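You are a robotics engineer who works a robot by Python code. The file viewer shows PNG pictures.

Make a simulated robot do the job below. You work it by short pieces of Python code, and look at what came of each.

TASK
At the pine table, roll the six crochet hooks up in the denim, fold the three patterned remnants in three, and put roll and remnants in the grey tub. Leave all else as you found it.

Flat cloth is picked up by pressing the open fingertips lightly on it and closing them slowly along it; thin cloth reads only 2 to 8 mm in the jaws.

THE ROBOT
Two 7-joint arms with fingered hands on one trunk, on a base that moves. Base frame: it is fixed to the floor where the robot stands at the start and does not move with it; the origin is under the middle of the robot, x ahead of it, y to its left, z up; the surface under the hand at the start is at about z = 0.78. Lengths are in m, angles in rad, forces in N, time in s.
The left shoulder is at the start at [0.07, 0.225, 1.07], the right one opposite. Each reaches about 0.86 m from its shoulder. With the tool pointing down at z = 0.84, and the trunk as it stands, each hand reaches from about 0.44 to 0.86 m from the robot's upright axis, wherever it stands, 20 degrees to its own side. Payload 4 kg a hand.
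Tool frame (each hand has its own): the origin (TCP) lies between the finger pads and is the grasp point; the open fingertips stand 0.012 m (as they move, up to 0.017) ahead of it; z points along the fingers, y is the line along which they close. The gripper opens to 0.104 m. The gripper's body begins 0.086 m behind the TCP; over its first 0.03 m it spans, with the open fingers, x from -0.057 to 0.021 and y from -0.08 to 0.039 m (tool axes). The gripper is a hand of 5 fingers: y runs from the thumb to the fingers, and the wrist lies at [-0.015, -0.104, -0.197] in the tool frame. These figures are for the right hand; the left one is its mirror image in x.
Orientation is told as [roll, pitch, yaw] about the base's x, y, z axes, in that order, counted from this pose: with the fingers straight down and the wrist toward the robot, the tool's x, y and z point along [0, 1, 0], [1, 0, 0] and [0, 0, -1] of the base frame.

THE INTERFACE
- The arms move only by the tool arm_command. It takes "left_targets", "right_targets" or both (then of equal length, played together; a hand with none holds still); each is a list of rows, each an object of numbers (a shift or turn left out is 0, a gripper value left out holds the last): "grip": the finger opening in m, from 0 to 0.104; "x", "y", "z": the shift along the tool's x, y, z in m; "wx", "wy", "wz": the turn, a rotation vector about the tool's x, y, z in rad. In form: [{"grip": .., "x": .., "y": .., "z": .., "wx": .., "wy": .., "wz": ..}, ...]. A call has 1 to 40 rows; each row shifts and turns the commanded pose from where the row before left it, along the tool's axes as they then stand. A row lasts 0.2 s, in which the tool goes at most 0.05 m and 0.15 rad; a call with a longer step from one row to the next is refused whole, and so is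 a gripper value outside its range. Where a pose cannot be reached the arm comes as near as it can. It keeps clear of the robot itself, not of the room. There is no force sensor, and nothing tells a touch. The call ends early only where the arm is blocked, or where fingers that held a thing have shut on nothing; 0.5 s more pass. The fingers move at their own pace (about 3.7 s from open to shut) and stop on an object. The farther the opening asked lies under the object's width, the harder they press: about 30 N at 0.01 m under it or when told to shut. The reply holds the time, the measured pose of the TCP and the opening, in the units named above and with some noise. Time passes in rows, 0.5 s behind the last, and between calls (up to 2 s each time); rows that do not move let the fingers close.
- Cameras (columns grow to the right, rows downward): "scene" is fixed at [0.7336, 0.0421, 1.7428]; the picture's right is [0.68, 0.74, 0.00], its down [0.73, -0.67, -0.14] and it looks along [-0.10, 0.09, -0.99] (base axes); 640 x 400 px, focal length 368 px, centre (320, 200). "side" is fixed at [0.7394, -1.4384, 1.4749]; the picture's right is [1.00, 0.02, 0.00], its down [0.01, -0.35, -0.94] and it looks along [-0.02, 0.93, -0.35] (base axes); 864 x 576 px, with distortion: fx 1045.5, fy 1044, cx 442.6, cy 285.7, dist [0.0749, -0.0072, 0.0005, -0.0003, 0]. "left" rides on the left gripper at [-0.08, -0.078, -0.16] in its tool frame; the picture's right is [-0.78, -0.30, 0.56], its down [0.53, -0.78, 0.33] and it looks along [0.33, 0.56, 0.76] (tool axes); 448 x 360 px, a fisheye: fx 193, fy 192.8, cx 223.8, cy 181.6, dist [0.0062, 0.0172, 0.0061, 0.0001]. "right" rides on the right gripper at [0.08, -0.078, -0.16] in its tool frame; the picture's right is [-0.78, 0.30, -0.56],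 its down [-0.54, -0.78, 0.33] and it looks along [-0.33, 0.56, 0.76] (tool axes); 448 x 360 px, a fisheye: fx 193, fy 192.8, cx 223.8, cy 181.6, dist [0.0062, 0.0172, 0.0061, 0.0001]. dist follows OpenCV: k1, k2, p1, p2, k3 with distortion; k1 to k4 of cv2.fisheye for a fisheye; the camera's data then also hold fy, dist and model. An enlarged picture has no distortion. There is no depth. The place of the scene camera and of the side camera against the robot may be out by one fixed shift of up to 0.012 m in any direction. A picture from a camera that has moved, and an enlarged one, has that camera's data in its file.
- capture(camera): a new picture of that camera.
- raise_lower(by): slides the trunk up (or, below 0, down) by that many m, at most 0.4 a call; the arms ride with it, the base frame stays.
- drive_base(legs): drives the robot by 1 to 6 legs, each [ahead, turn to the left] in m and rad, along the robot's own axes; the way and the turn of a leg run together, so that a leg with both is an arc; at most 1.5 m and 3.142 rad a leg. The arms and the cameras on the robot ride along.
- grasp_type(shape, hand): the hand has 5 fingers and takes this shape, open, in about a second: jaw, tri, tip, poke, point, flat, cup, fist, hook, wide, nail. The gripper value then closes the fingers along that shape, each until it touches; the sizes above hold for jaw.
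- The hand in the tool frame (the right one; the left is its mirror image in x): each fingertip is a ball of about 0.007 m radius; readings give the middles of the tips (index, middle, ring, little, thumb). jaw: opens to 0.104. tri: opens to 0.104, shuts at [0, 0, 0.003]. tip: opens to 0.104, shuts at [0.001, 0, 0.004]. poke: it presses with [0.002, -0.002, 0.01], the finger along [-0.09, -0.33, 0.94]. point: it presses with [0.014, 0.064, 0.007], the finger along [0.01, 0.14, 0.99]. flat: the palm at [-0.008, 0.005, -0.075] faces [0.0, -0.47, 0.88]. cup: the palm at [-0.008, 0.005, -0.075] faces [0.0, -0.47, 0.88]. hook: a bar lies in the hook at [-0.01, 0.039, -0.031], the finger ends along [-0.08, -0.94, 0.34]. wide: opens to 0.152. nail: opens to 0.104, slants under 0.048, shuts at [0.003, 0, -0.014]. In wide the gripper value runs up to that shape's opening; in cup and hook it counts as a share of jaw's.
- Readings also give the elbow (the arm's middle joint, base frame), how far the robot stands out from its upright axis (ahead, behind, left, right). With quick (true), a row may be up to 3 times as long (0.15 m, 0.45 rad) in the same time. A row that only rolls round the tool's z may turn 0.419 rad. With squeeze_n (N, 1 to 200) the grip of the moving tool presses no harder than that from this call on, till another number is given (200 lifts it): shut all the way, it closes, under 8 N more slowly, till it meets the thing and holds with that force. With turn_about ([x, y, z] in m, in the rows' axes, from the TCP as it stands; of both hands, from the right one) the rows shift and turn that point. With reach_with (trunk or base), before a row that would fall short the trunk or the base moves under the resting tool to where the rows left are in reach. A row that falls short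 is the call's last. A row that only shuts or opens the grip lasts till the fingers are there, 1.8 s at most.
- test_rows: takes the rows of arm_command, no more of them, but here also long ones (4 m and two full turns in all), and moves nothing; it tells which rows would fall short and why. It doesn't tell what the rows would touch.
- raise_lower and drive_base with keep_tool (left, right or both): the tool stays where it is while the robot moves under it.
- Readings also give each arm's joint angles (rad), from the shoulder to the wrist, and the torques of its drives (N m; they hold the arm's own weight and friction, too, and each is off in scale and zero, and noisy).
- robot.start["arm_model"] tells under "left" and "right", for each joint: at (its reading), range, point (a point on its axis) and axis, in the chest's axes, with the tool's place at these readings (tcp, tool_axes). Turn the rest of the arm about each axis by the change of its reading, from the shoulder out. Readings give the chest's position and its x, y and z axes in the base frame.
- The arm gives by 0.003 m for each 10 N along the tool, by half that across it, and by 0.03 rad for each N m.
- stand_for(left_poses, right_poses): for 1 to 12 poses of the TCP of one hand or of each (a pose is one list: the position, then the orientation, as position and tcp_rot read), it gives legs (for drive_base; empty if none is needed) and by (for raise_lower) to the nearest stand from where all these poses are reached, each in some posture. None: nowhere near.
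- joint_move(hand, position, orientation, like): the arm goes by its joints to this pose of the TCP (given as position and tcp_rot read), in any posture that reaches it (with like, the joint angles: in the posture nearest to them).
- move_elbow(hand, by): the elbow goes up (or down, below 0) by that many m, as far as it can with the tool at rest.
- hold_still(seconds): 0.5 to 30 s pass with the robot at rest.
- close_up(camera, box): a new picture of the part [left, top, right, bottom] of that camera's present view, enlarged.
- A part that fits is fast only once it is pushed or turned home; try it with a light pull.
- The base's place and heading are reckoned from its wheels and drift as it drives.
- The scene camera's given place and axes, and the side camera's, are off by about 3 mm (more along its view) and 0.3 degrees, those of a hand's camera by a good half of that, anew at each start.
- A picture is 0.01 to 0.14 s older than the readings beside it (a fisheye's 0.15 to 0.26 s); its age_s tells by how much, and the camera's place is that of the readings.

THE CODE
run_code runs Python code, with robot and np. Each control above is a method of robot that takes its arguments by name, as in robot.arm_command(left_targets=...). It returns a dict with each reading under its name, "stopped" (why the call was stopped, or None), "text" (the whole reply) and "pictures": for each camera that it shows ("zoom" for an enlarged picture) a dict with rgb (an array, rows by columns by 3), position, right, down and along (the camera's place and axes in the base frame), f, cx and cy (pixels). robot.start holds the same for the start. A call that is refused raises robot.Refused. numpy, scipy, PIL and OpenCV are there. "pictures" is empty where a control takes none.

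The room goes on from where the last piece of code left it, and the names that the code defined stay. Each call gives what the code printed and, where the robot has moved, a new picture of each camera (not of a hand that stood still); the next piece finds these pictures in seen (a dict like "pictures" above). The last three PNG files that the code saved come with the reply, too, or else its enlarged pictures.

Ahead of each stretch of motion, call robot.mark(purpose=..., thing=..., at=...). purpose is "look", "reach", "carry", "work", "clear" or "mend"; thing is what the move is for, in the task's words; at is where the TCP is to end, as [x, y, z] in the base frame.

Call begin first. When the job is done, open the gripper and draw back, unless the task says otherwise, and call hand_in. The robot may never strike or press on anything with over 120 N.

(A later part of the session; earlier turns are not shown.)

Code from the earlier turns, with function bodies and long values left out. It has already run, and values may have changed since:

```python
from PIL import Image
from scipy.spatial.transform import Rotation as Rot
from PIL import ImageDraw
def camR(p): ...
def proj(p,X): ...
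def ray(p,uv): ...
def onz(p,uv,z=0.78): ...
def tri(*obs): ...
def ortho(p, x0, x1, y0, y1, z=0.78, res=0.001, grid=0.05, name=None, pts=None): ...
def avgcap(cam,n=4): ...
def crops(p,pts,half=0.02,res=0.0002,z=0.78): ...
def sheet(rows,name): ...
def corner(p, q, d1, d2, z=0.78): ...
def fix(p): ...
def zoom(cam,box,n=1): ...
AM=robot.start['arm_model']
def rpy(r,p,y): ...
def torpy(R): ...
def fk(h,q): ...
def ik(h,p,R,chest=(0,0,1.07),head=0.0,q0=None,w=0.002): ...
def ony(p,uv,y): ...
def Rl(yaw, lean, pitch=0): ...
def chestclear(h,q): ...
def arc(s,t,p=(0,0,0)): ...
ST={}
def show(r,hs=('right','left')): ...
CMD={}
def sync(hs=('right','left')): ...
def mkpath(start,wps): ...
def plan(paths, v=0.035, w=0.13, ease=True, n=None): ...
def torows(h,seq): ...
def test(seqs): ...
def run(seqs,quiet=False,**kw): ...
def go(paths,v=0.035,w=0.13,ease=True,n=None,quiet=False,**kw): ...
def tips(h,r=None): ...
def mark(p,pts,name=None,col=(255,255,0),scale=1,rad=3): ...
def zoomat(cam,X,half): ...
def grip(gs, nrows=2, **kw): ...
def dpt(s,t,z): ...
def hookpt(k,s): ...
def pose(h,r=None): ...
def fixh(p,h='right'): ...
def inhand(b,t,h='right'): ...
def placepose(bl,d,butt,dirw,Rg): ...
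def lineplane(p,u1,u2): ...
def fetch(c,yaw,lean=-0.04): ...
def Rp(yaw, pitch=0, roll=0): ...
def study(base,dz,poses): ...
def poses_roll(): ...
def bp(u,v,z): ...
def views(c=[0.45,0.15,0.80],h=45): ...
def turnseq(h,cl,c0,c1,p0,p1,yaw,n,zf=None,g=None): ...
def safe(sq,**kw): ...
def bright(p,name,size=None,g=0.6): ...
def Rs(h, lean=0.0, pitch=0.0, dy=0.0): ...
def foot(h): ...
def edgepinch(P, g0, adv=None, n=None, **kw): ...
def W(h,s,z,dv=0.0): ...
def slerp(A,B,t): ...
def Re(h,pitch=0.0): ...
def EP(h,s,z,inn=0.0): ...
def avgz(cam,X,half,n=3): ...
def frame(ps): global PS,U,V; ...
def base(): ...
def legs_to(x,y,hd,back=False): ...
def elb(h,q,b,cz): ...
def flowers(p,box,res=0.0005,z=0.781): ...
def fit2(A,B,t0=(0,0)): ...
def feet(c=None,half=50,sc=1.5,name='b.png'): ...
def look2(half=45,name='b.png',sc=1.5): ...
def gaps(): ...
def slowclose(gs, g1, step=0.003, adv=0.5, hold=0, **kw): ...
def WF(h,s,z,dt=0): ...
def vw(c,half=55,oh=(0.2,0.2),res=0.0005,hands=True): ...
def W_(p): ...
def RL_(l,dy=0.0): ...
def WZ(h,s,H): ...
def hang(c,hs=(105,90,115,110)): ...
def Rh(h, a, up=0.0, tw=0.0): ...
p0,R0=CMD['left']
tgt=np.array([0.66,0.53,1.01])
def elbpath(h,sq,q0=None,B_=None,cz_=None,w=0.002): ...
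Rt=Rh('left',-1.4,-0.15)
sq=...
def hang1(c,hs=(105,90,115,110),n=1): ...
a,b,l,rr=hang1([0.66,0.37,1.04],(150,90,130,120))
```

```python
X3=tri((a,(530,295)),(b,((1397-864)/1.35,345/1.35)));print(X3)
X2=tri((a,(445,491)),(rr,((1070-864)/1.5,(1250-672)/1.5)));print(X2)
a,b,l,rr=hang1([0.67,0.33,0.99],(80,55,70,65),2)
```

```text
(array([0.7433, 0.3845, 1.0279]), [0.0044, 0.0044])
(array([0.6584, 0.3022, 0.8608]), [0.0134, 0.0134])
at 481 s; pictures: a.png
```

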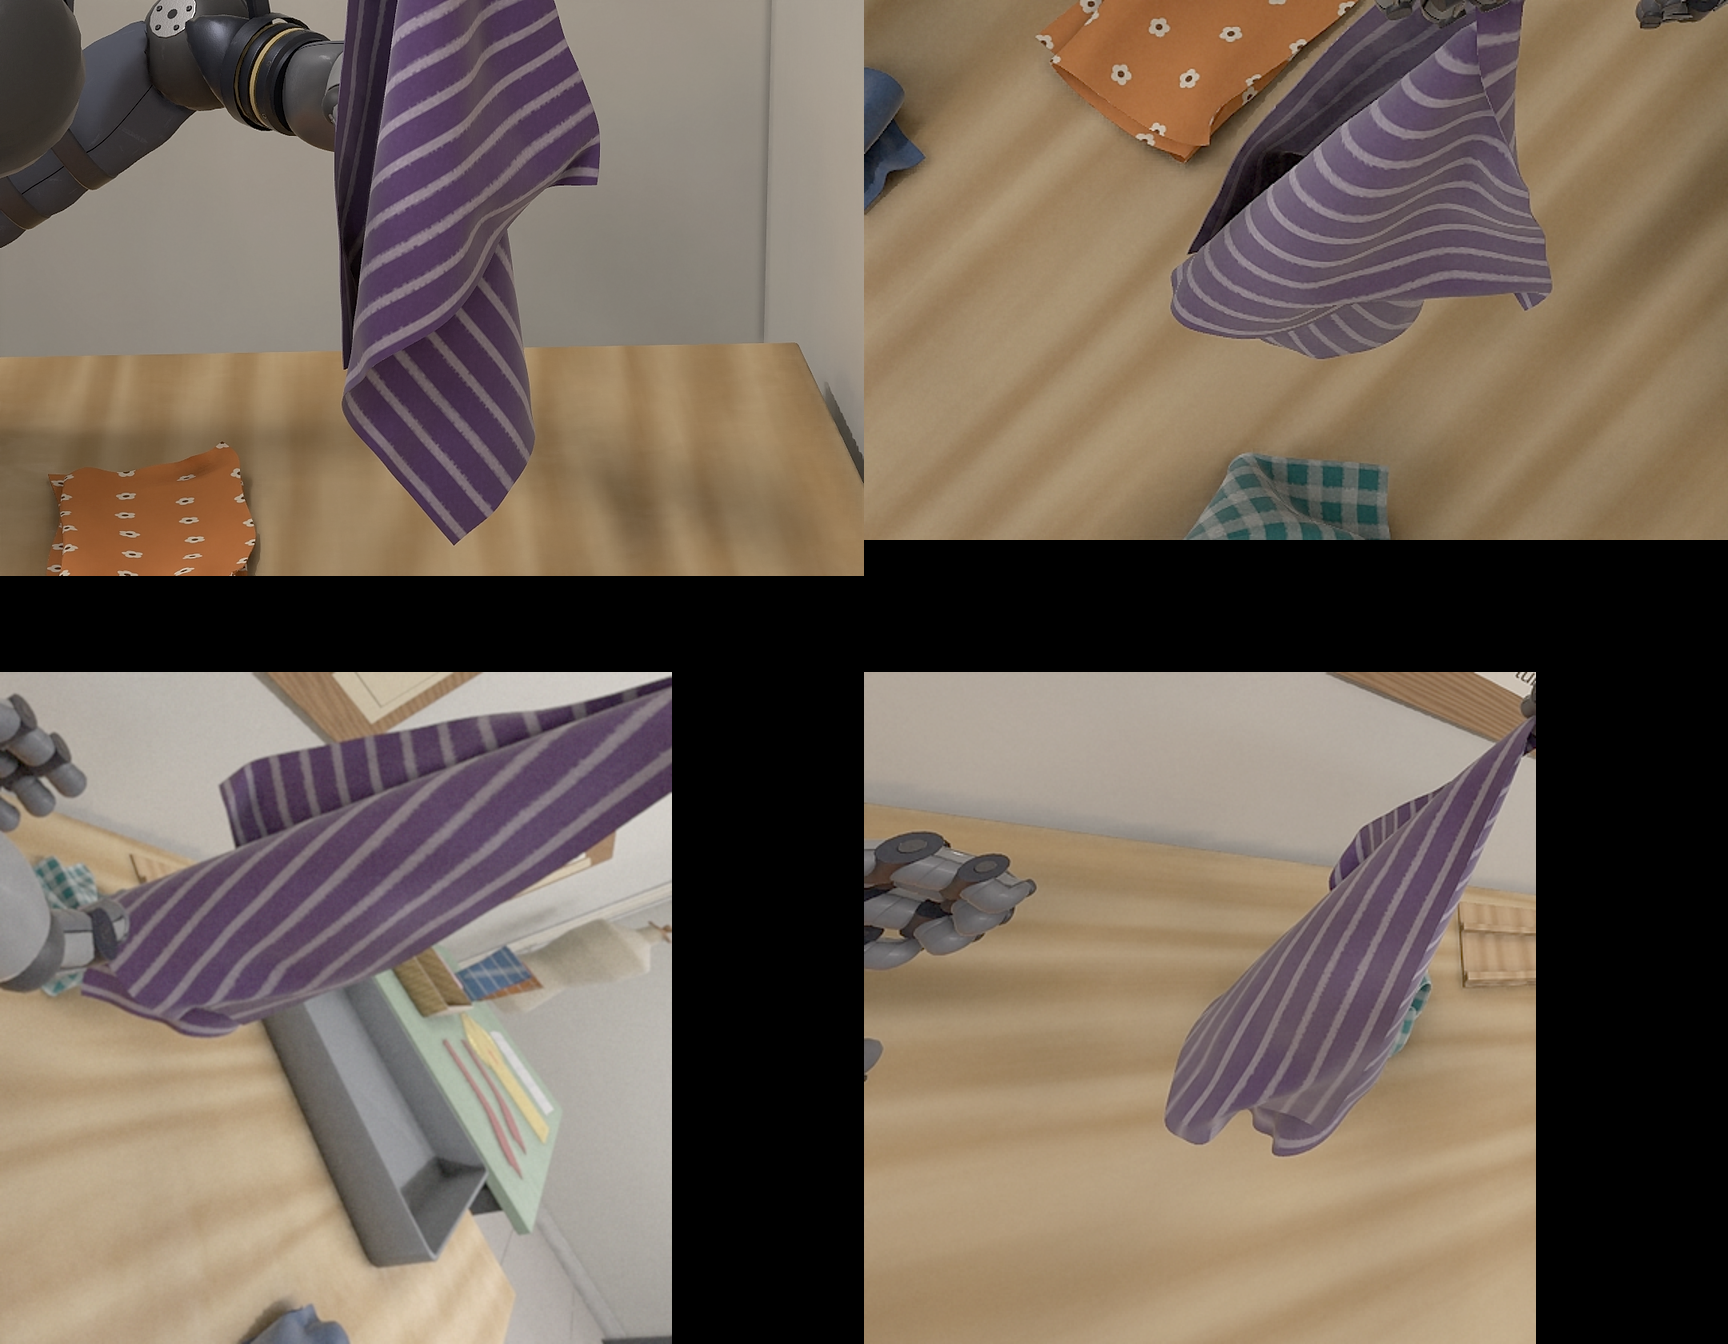

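```python
def S4(u,v):
    # sheet px -> (picture, uv)
    if v<672:
        return (a,(u,v)) if u<864 else (b,((u-864)/1.35,v/1.35))
    return (l,(u/1.5,(v-672)/1.5)) if u<864 else (rr,((u-864)/1.5,(v-672)/1.5))
print(a['rgb'].shape,b['rgb'].shape,l['rgb'].shape,rr['rgb'].shape)
P1=tri(S4(345,369),S4(1190,252),S4(1311,1122));P3=tri(S4(597,184),S4(1530,308));print(P1,P3,np.linalg.norm(P1[0]-CMD['right'][0]),np.linalg.norm(P3[0]-CMD['right'][0]))
pr,Rr=CMD['right']
sq=plan({'right':[(np.array([0.655,0.345,1.255]),Rp(0.95,-0.8),0.0)]},w=0.085)
print(test(sq));E,q=elbpath('right',sq['right']);print(E[-1],q.round(2))
robot.mark(purpose='work',thing='purple striped remnant (turn its free corner to the left hand)',at=[0.655,0.345,1.255])
r=safe(sq)
```

```text
(576, 864, 3) (400, 640, 3) (448, 448, 3) (448, 448, 3)
(array([0.6258, 0.3153, 0.9497]), [0.0014, 0.004, 0.0035]) (array([0.7466, 0.371 , 1.0295]), [0.0006, 0.0006]) 0.3092727334150891 0.24122026129430768
every row is in reach
right fingertips at the last pose, as now bent (base frame): [[0.653, 0.353, 1.254], [0.667, 0.339, 1.252], [0.678, 0.328, 1.254], [0.684, 0.313, 1.263], [0.658, 0.341, 1.251]]
[ 0.4201 -0.0158  1.0941  0.      0.    ] [ 1.16  0.45 -0.63  1.97  1.32 -0.94  0.09]
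t 483.9 stopped None chest z 1.2012
  right [0.6549, 0.3435, 1.2552] [-0.005, -0.806, 0.953] err [-0.1 -1.5  0.2] [ 0.003 -0.006 -0.001] w 0.0 elb [0.41, -0.027, 1.107] q [ 1.19  0.52 -0.69  1.97  1.36 -0.87  0.09]
at 484 s; pictures: scene, right, side
```

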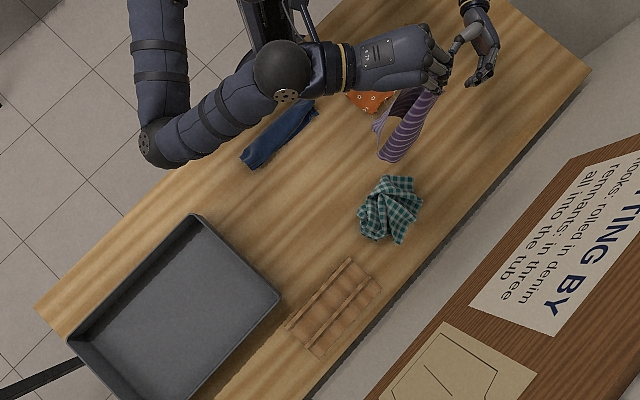

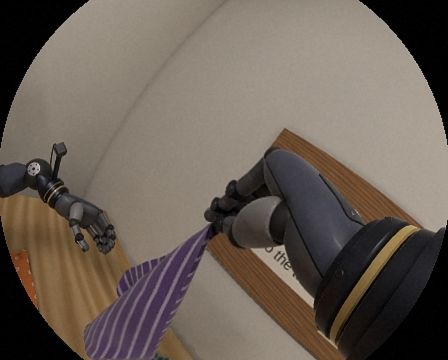

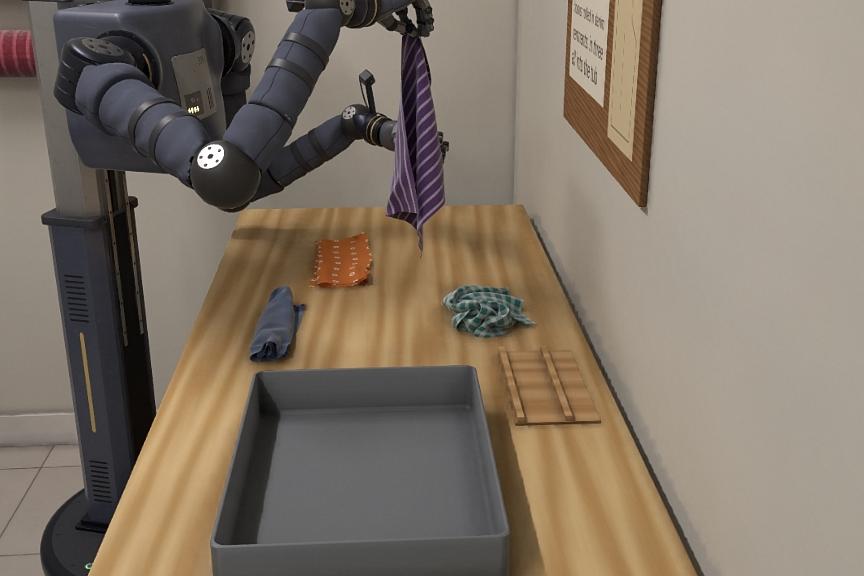

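```python
a,b,l,rr=hang1([0.68,0.42,1.03],(70,50,55,55),2)
```

```text
at 486 s; pictures: a.png
```

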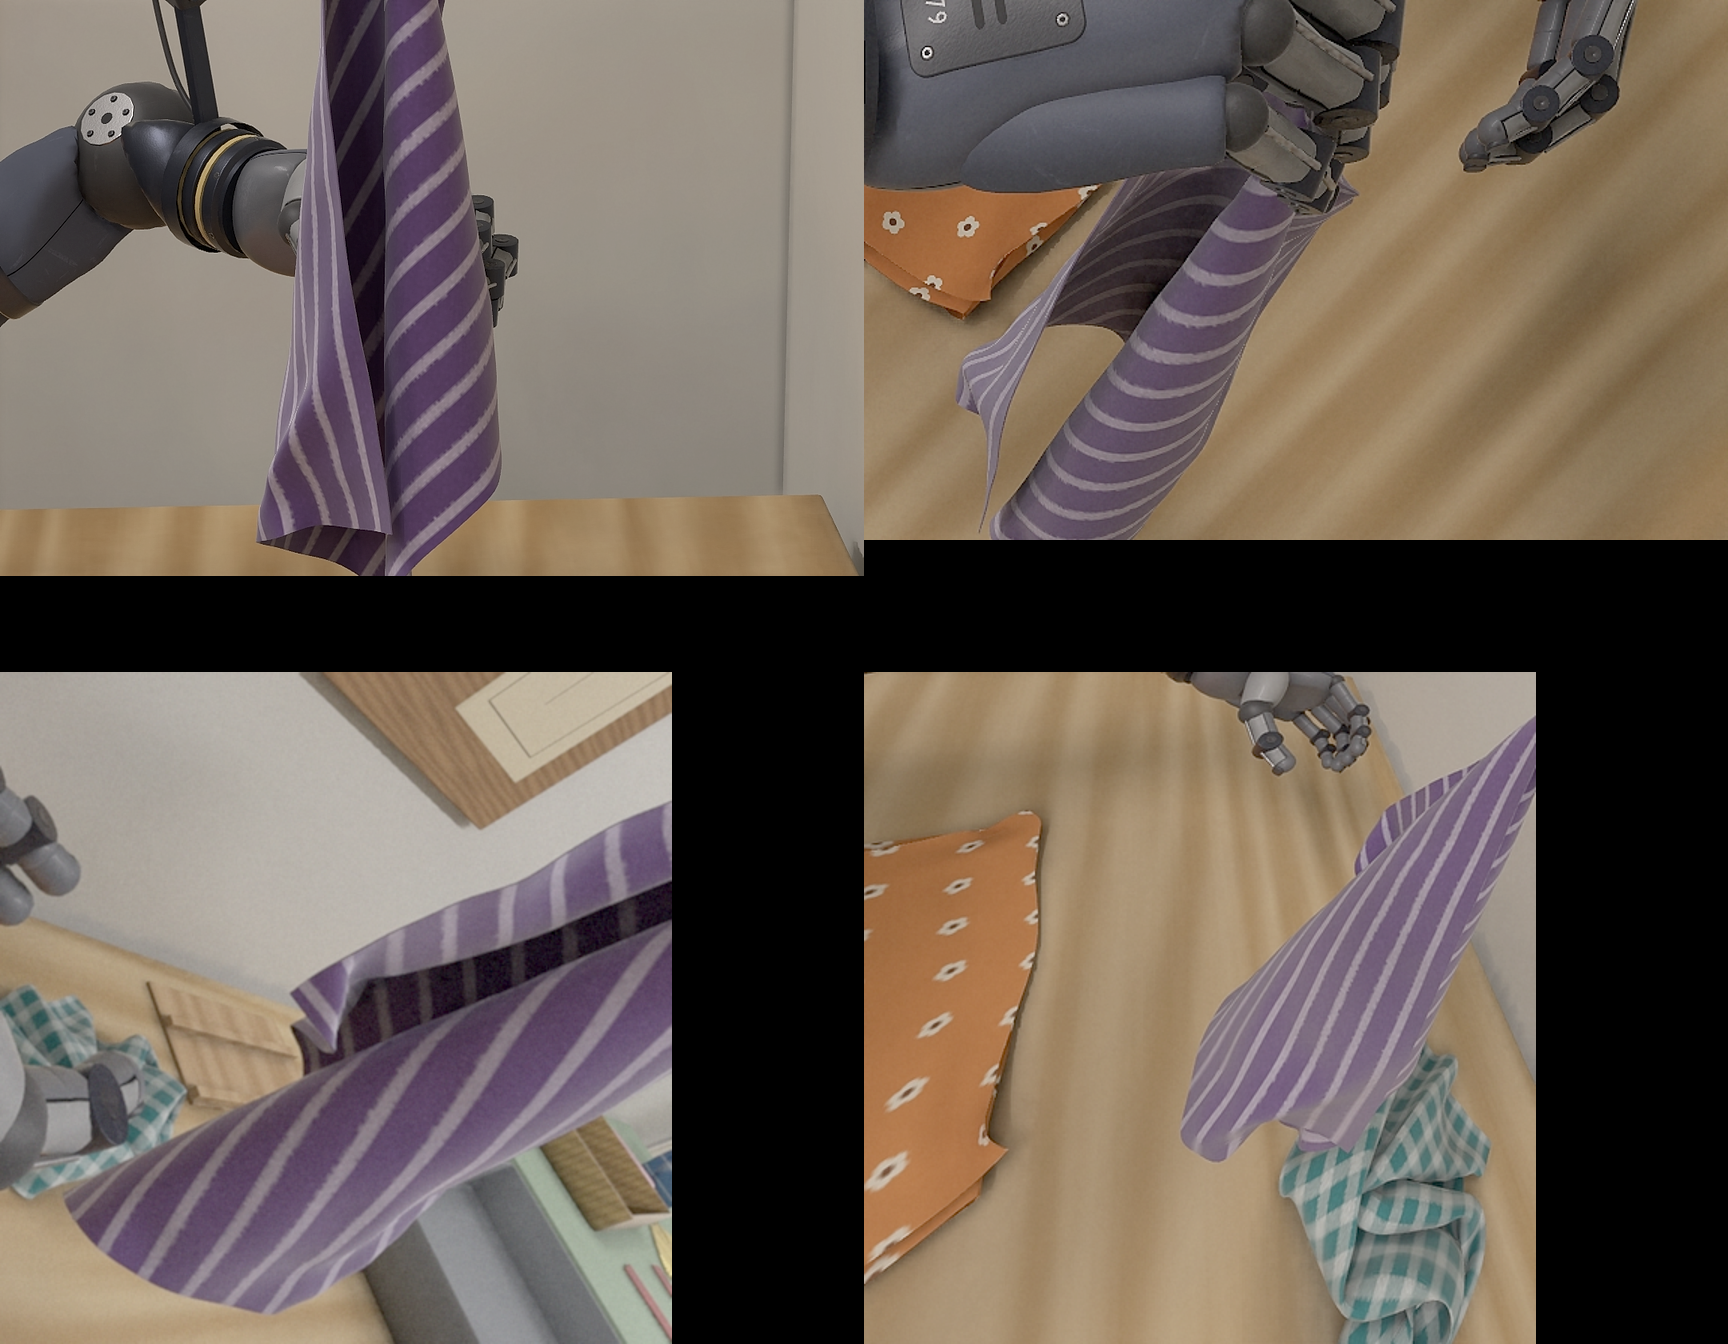

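```python
T3=tri(S4(292,992),S4(1355,200));print('tip',T3)
Bd=tri(S4(335,1048),S4(1343,177));print('bend',Bd)
Bd2=tri(S4(335,1048),S4(1355,865));print('bend2',Bd2)
K=tri(S4(350,960),S4(1388,806));print('kink',K)
a,b,l,rr=hang1([0.68,0.425,1.035],(40,20,24,20),3)
def pj(X):
    o=[]
    for p,sc,ox,oy in((a,1,0,0),(b,1.35,864,0),(l,1.5,0,672),(rr,1.5,864,672)):
        u,v=proj(p,X)[0];o.append((int(u*sc+ox),int(v*sc+oy)))
    return o
for X in (T3,Bd,Bd2,K): print(pj(X[0]))
```

```text
tip (array([0.6682, 0.4434, 1.0391]), [0.0055, 0.0055])
bend (array([0.6538, 0.4424, 1.0432]), [0.0112, 0.0112])
bend2 (array([0.6581, 0.3996, 1.0276]), [0.0009, 0.0009])
kink (array([0.6728, 0.4233, 1.0543]), [0.0015, 0.0015])
[(400, 246), (1367, 123), (304, 1015), (1152, 888)]
[(343, 231), (1302, 48), (383, 1104), (1077, 891)]
[(353, 332), (1089, 295), (429, 1202), (1113, 1187)]
[(415, 205), (1326, 190), (468, 967), (1253, 920)]
at 486 s; pictures: a.png
```

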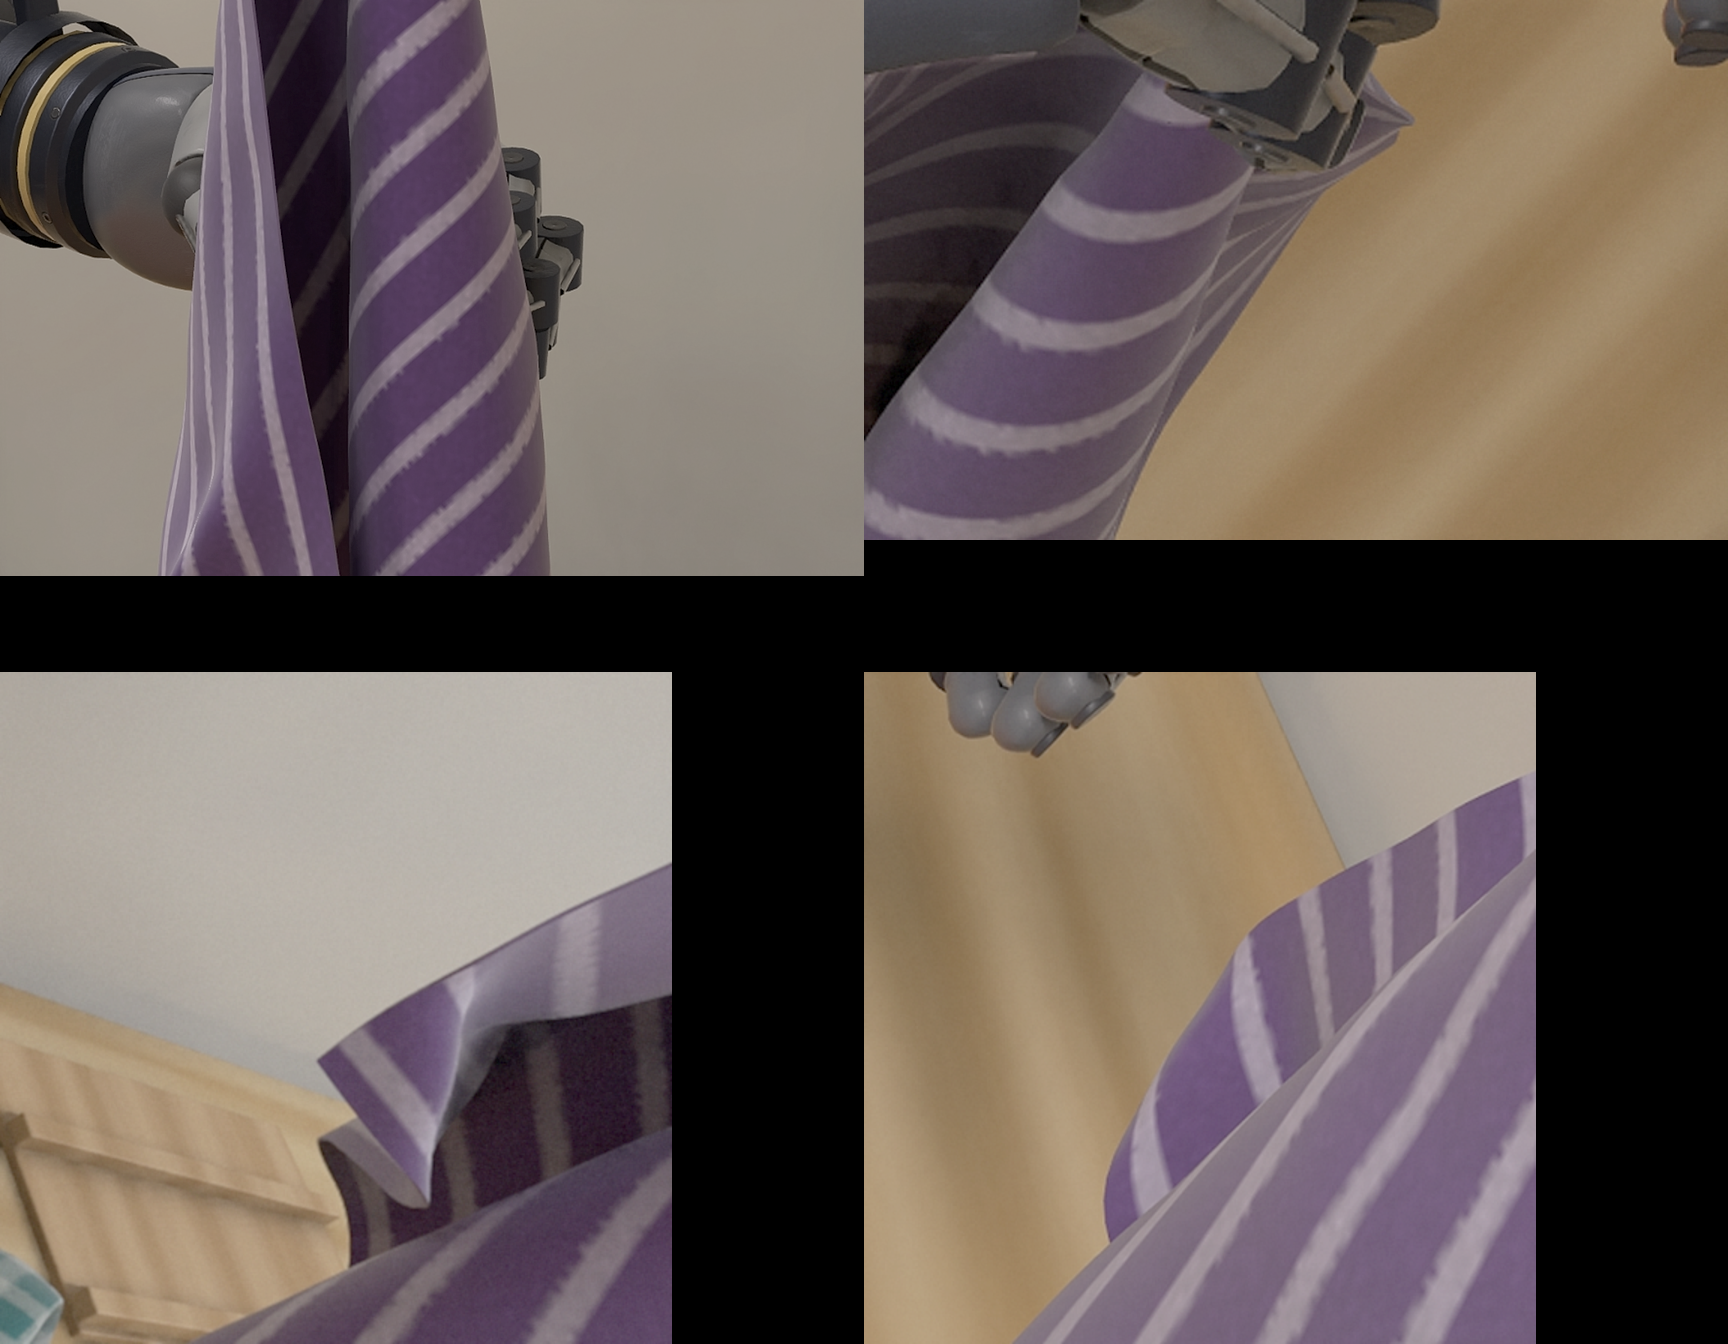

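```python
print('kink',tri(S4(470,965),S4(1248,935)),pj(tri(S4(470,965),S4(1248,935))[0]))
for s in [(1412,124),(1395,140),(1370,72),(1340,180)]:
    for nm,u in (('tip',(318,1060)),('curl',(430,1205)),('kink',(470,965)),('back',(320,1140))):
        X=tri(S4(*u),S4(*s));print(s,nm,X,pj(X[0])[3])
for s in [(1105,1190),(1115,1240),(1160,1075),(1130,1130)]:
    for nm,u in (('tip',(318,1060)),('curl',(430,1205))):
        X=tri(S4(*u),S4(*s));print(s,nm,X,pj(X[0])[1])
```

```text
kink (array([0.6729, 0.4218, 1.0536]), [0.0011, 0.0011]) [(415, 209), (1318, 199), (468, 973), (1254, 930)]
(1412, 124) tip (array([0.6676, 0.4455, 1.0391]), [0.0058, 0.0058]) (1146, 878)
(1412, 124) curl (array([0.6584, 0.4405, 1.0421]), [0.0157, 0.0157]) (1105, 900)
(1412, 124) kink (array([0.671 , 0.4356, 1.0582]), [0.0038, 0.0038]) (1236, 845)
(1412, 124) back (array([0.6632, 0.446 , 1.0352]), [0.0101, 0.0101]) (1108, 896)
(1395, 140) tip (array([0.6682, 0.4428, 1.0381]), [0.0051, 0.0051]) (1150, 895)
(1395, 140) curl (array([0.6589, 0.4377, 1.041 ]), [0.0151, 0.0151]) (1109, 918)
(1395, 140) kink (array([0.6717, 0.4328, 1.0574]), [0.0031, 0.0031]) (1241, 861)
(1395, 140) back (array([0.6638, 0.4433, 1.0341]), [0.0095, 0.0095]) (1111, 913)
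(1370, 72) tip (array([0.6615, 0.4482, 1.0402]), [0.0015, 0.0015]) (1109, 867)
(1370, 72) curl (array([0.6527, 0.443 , 1.0429]), [0.0112, 0.0112]) (1068, 890)
(1370, 72) kink (array([0.665 , 0.4384, 1.0589]), [0.0003, 0.0003]) (1198, 834)
(1370, 72) back (array([0.6573, 0.4486, 1.0363]), [0.0057, 0.0057]) (1071, 885)
(1340, 180) tip (array([0.6691, 0.4352, 1.0351]), [0.0025, 0.0025]) (1157, 943)
(1340, 180) curl (array([0.6597, 0.4297, 1.0381]), [0.0129, 0.0129]) (1115, 970)
(1340, 180) kink (array([0.6727, 0.4251, 1.0552]), [0.0005, 0.0005]) (1252, 907)
(1340, 180) back (array([0.6646, 0.4356, 1.031 ]), [0.007, 0.007]) (1117, 963)
(1105, 1190) tip (array([0.6717, 0.408 , 1.0202]), [0.0093, 0.0093]) (1177, 342)
(1105, 1190) curl (array([0.6574, 0.3999, 1.0275]), [0.0004, 0.0004]) (1087, 291)
(1115, 1240) tip (array([0.6741, 0.4015, 1.0173]), [0.0101, 0.0101]) (1153, 388)
(1115, 1240) curl (array([0.6594, 0.3934, 1.0248]), [0.001, 0.001]) (1061, 335)
(1160, 1075) tip (array([0.6726, 0.4177, 1.0269]), [0.0029, 0.0029]) (1241, 287)
(1160, 1075) curl (array([0.6585, 0.4097, 1.0341]), [0.0054, 0.0054]) (1150, 237)
(1130, 1130) tip (array([0.6718, 0.4133, 1.0236]), [0.0062, 0.0062]) (1210, 311)
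(1130, 1130) curl (array([0.6577, 0.4052, 1.0308]), [0.0024, 0.0024]) (1119, 261)
at 486 s; pictures: none, as the robot has not moved
```

```python
r=robot.hold_still(seconds=3);ST['r']=r
a,b,l,rr=hang1([0.675,0.425,1.035],(40,20,24,20),2)
print([p.get('age_s') for p in (a,b,l,rr)])
```

```text
[0.122, 0.131, 0.22, 0.216]
at 489 s; pictures: scene, side, a.png
```

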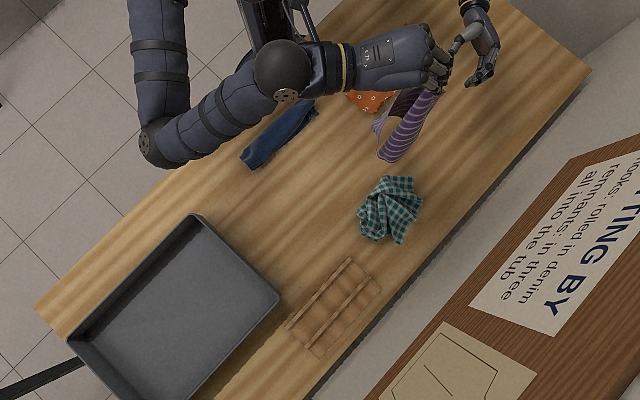

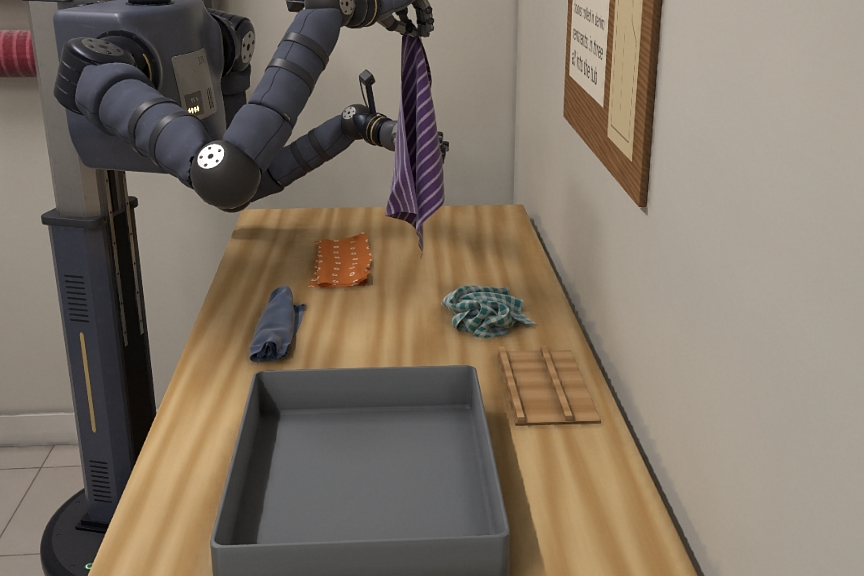

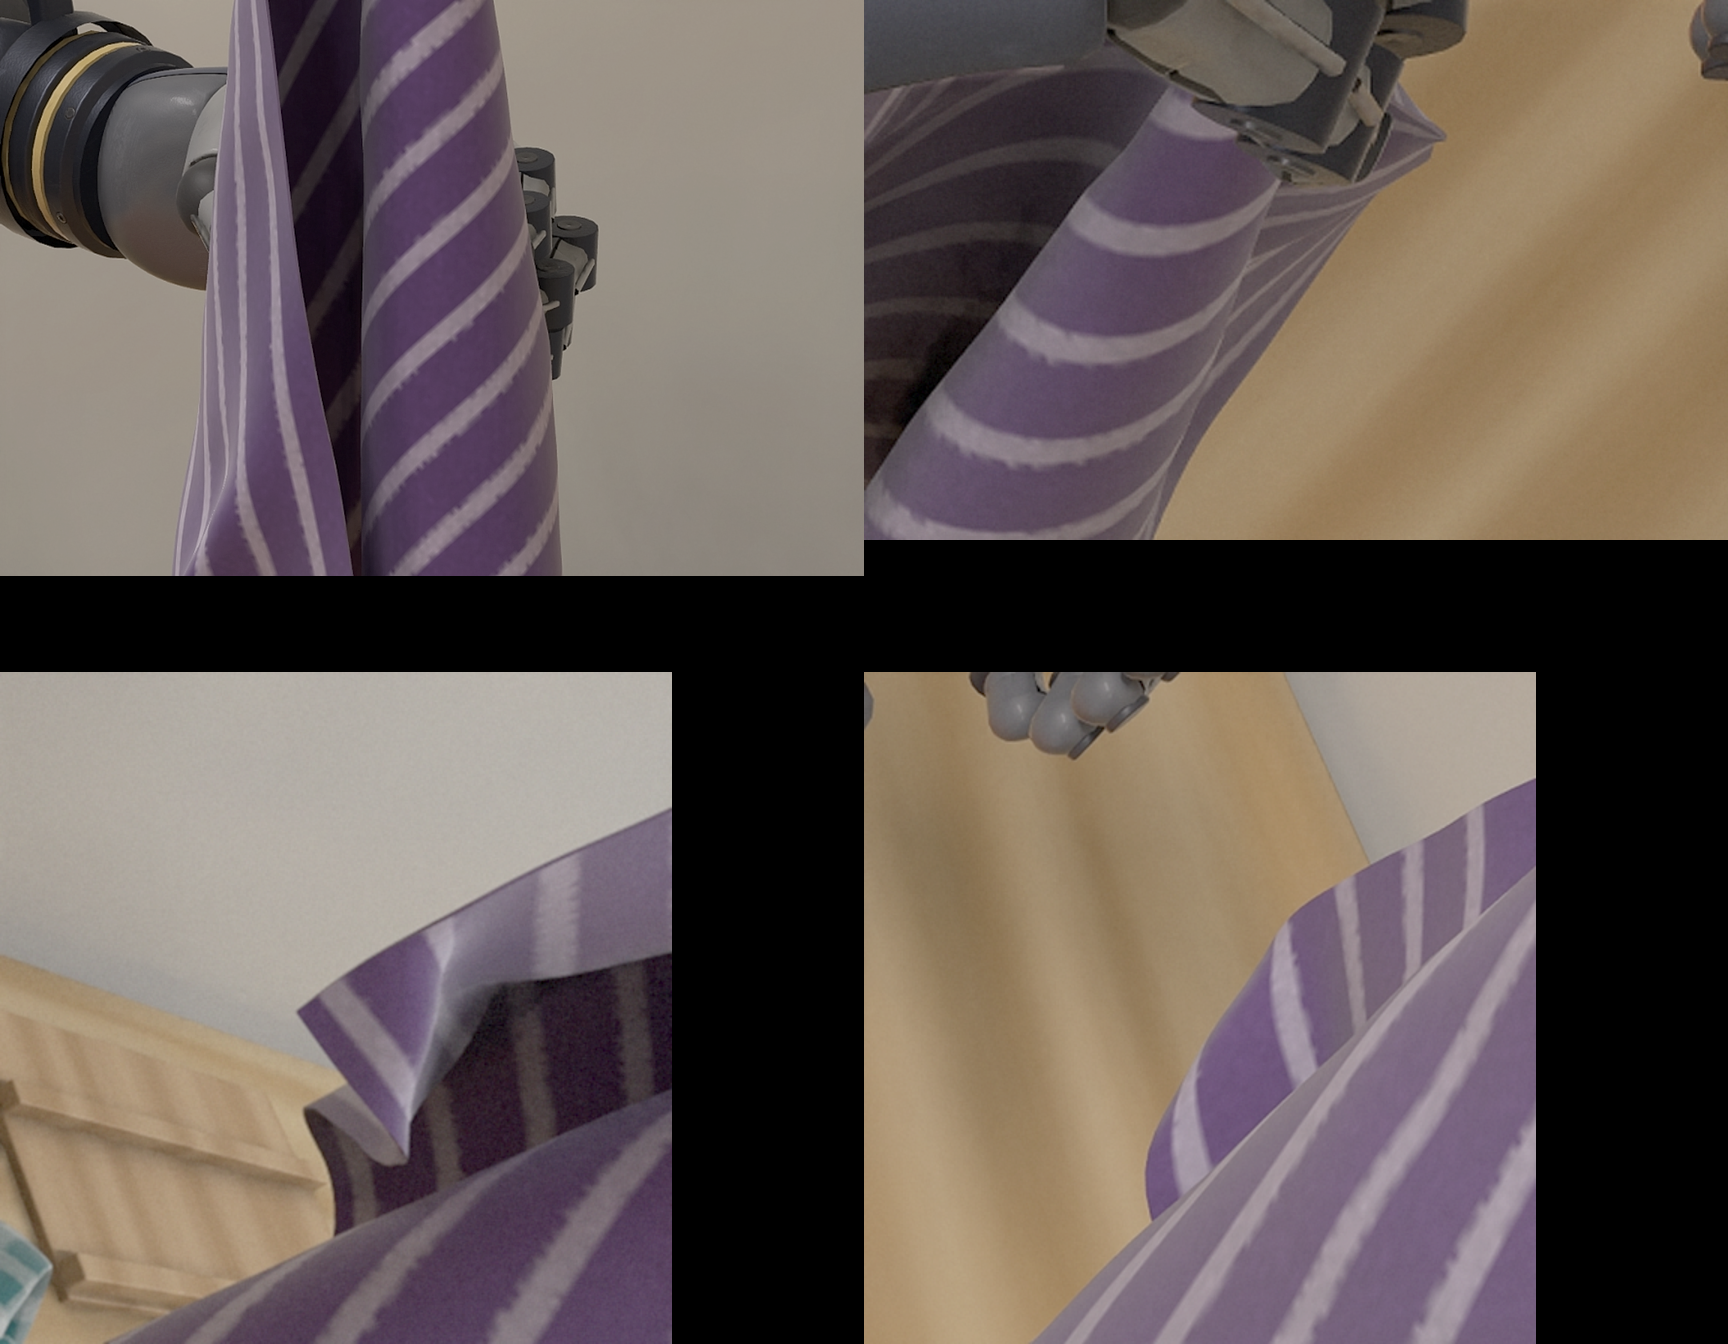

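```python
T=tips('left');print(T.round(4))
for X in T: print(pj(X))
print('K',tri(S4(448,918),S4(1288,920)),tri(S4(448,918),S4(1446,139)))
print('tip',tri(S4(297,1012),S4(1446,139)),tri(S4(297,1012),S4(1432,157)))
a,b,l,rr=hang1([0.67,0.47,1.02],(60,35,50,40),2)
I=Image.open('a.png');D=ImageDraw.Draw(I)
for X in T:
    for u,v in pj(X): D.ellipse([u-5,v-5,u+5,v+5],outline=(255,255,0))
X=np.array([0.6729,0.4218,1.0536])
for u,v in pj(X): D.ellipse([u-5,v-5,u+5,v+5],outline=(255,0,0))
I.save('a.png')
```

```text
[[0.6901 0.5199 1.0208]
 [0.6897 0.5222 1.0047]
 [0.6893 0.5296 0.9869]
 [0.6887 0.5441 0.9747]
 [0.632  0.5116 1.0148]]
[(509, 248), (1807, -32), (-269, 720), (1166, 637)]
[(507, 306), (1773, 3), (-378, 793), (1125, 682)]
[(507, 365), (1758, 22), (-524, 857), (1077, 713)]
[(506, 396), (1788, -3), (-687, 878), (1036, 703)]
[(287, 277), (1487, -239), (-138, 1242), (839, 707)]
K (array([0.6746, 0.4232, 1.0541]), [0.0008, 0.0008]) (array([0.6723, 0.4363, 1.0584]), [0.0034, 0.0034])
tip (array([0.6689, 0.4462, 1.0393]), [0.0053, 0.0053]) (array([0.6698, 0.4435, 1.0382]), [0.0049, 0.0049])
at 489 s; pictures: a.png
```

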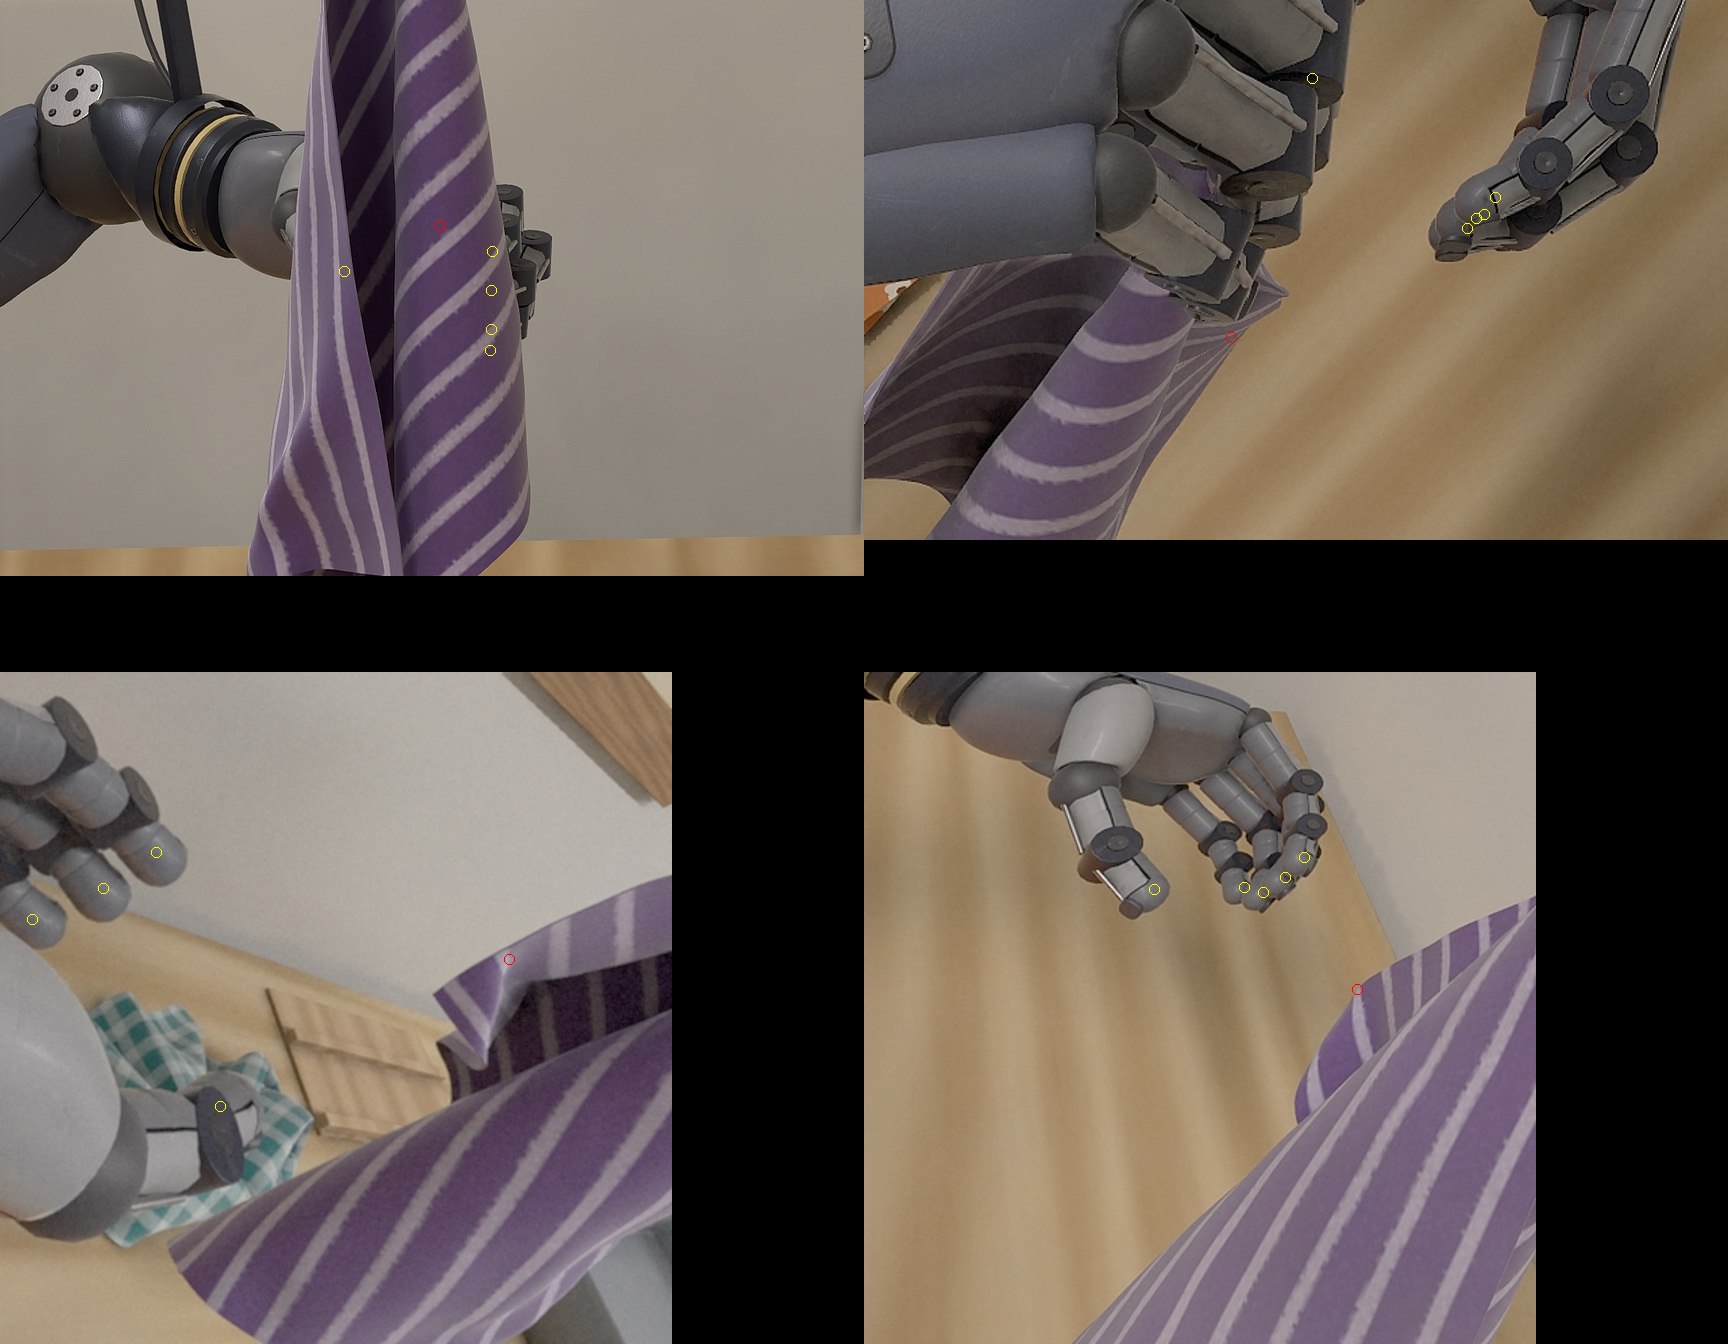

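```python
pts={'tip':((433,993),(255,255,0)),'curl':((487,1066),(0,255,0)),'kink':((508,950),(255,0,0)),'back':((440,1041),(0,255,255))}
rays={k:ray(*S4(*v[0])) for k,v in pts.items()}
a,b,l,rr=hang1([0.67,0.425,1.04],(40,18,24,22),3)
I=Image.open('a.png');D=ImageDraw.Draw(I)
for k,(o,d) in rays.items():
    for y in np.arange(0.39,0.461,0.01):
        X=o+d*(y-o[1])/d[1]
        for j in (1,3):
            u,v=pj(X)[j];D.ellipse([u-3,v-3,u+3,v+3],outline=pts[k][1]);D.text((u+4,v),'%d'%round(y*100),fill=pts[k][1])
    print(k,(o+d*(0.42-o[1])/d[1]).round(4),d.round(2))
I.save('a.png')
```

```text
tip [0.6768 0.42   1.0295] [ 0.43 -0.84 -0.32]
curl [0.6516 0.42   1.0347] [ 0.35 -0.88 -0.32]
kink [0.6764 0.42   1.054 ] [ 0.44 -0.86 -0.24]
back [0.6636 0.42   1.0256] [ 0.39 -0.86 -0.34]
at 489 s; pictures: a.png
```

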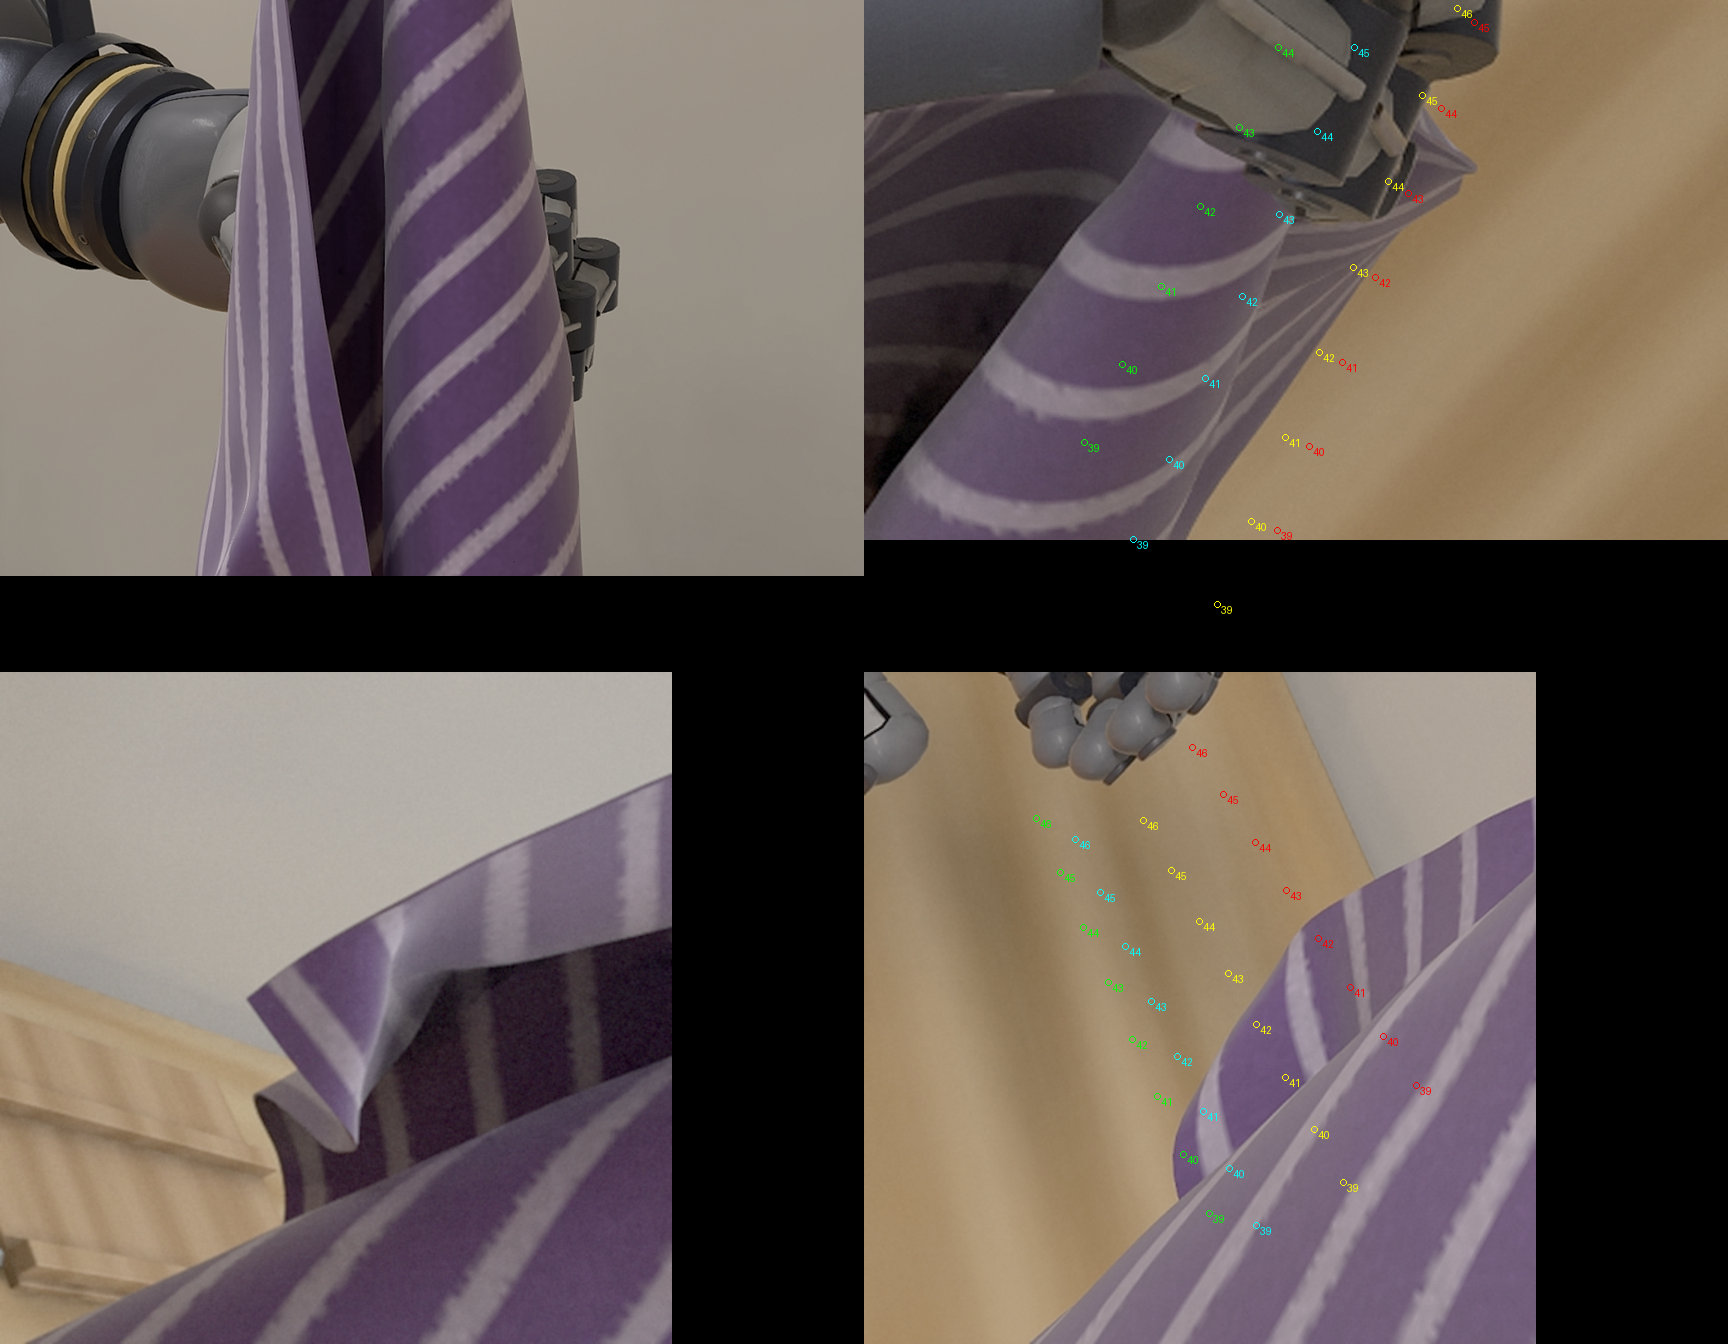

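```python
Rt=Rh('left',-1.72,-0.1);Pt=np.array([0.670,0.4125,1.042])
robot.mark(purpose='reach',thing='second corner of the purple striped remnant',at=Pt.tolist())
sq=plan({'left':[(Pt-Rt[:,2]*0.04,Rt,0.038),(Pt,Rt,0.038)]},v=[0.022,0.012])
r=safe(sq)
a,b,l,rr=hang1(Pt,(60,35,32,30),2)
```

```text
t 491.2 stopped None chest z 1.2
  left [0.6708, 0.4118, 1.0419] [-1.466, -0.002, -0.147] err [ 0.8 -0.7 -0.1] [ 0.004 -0.003  0.002] w 0.0389 elb [0.341, 0.682, 0.881] q [ 0.09  0.22  0.11  2.09  1.26 -1.05  0.75]
at 491 s; pictures: scene, left, side, a.png
```

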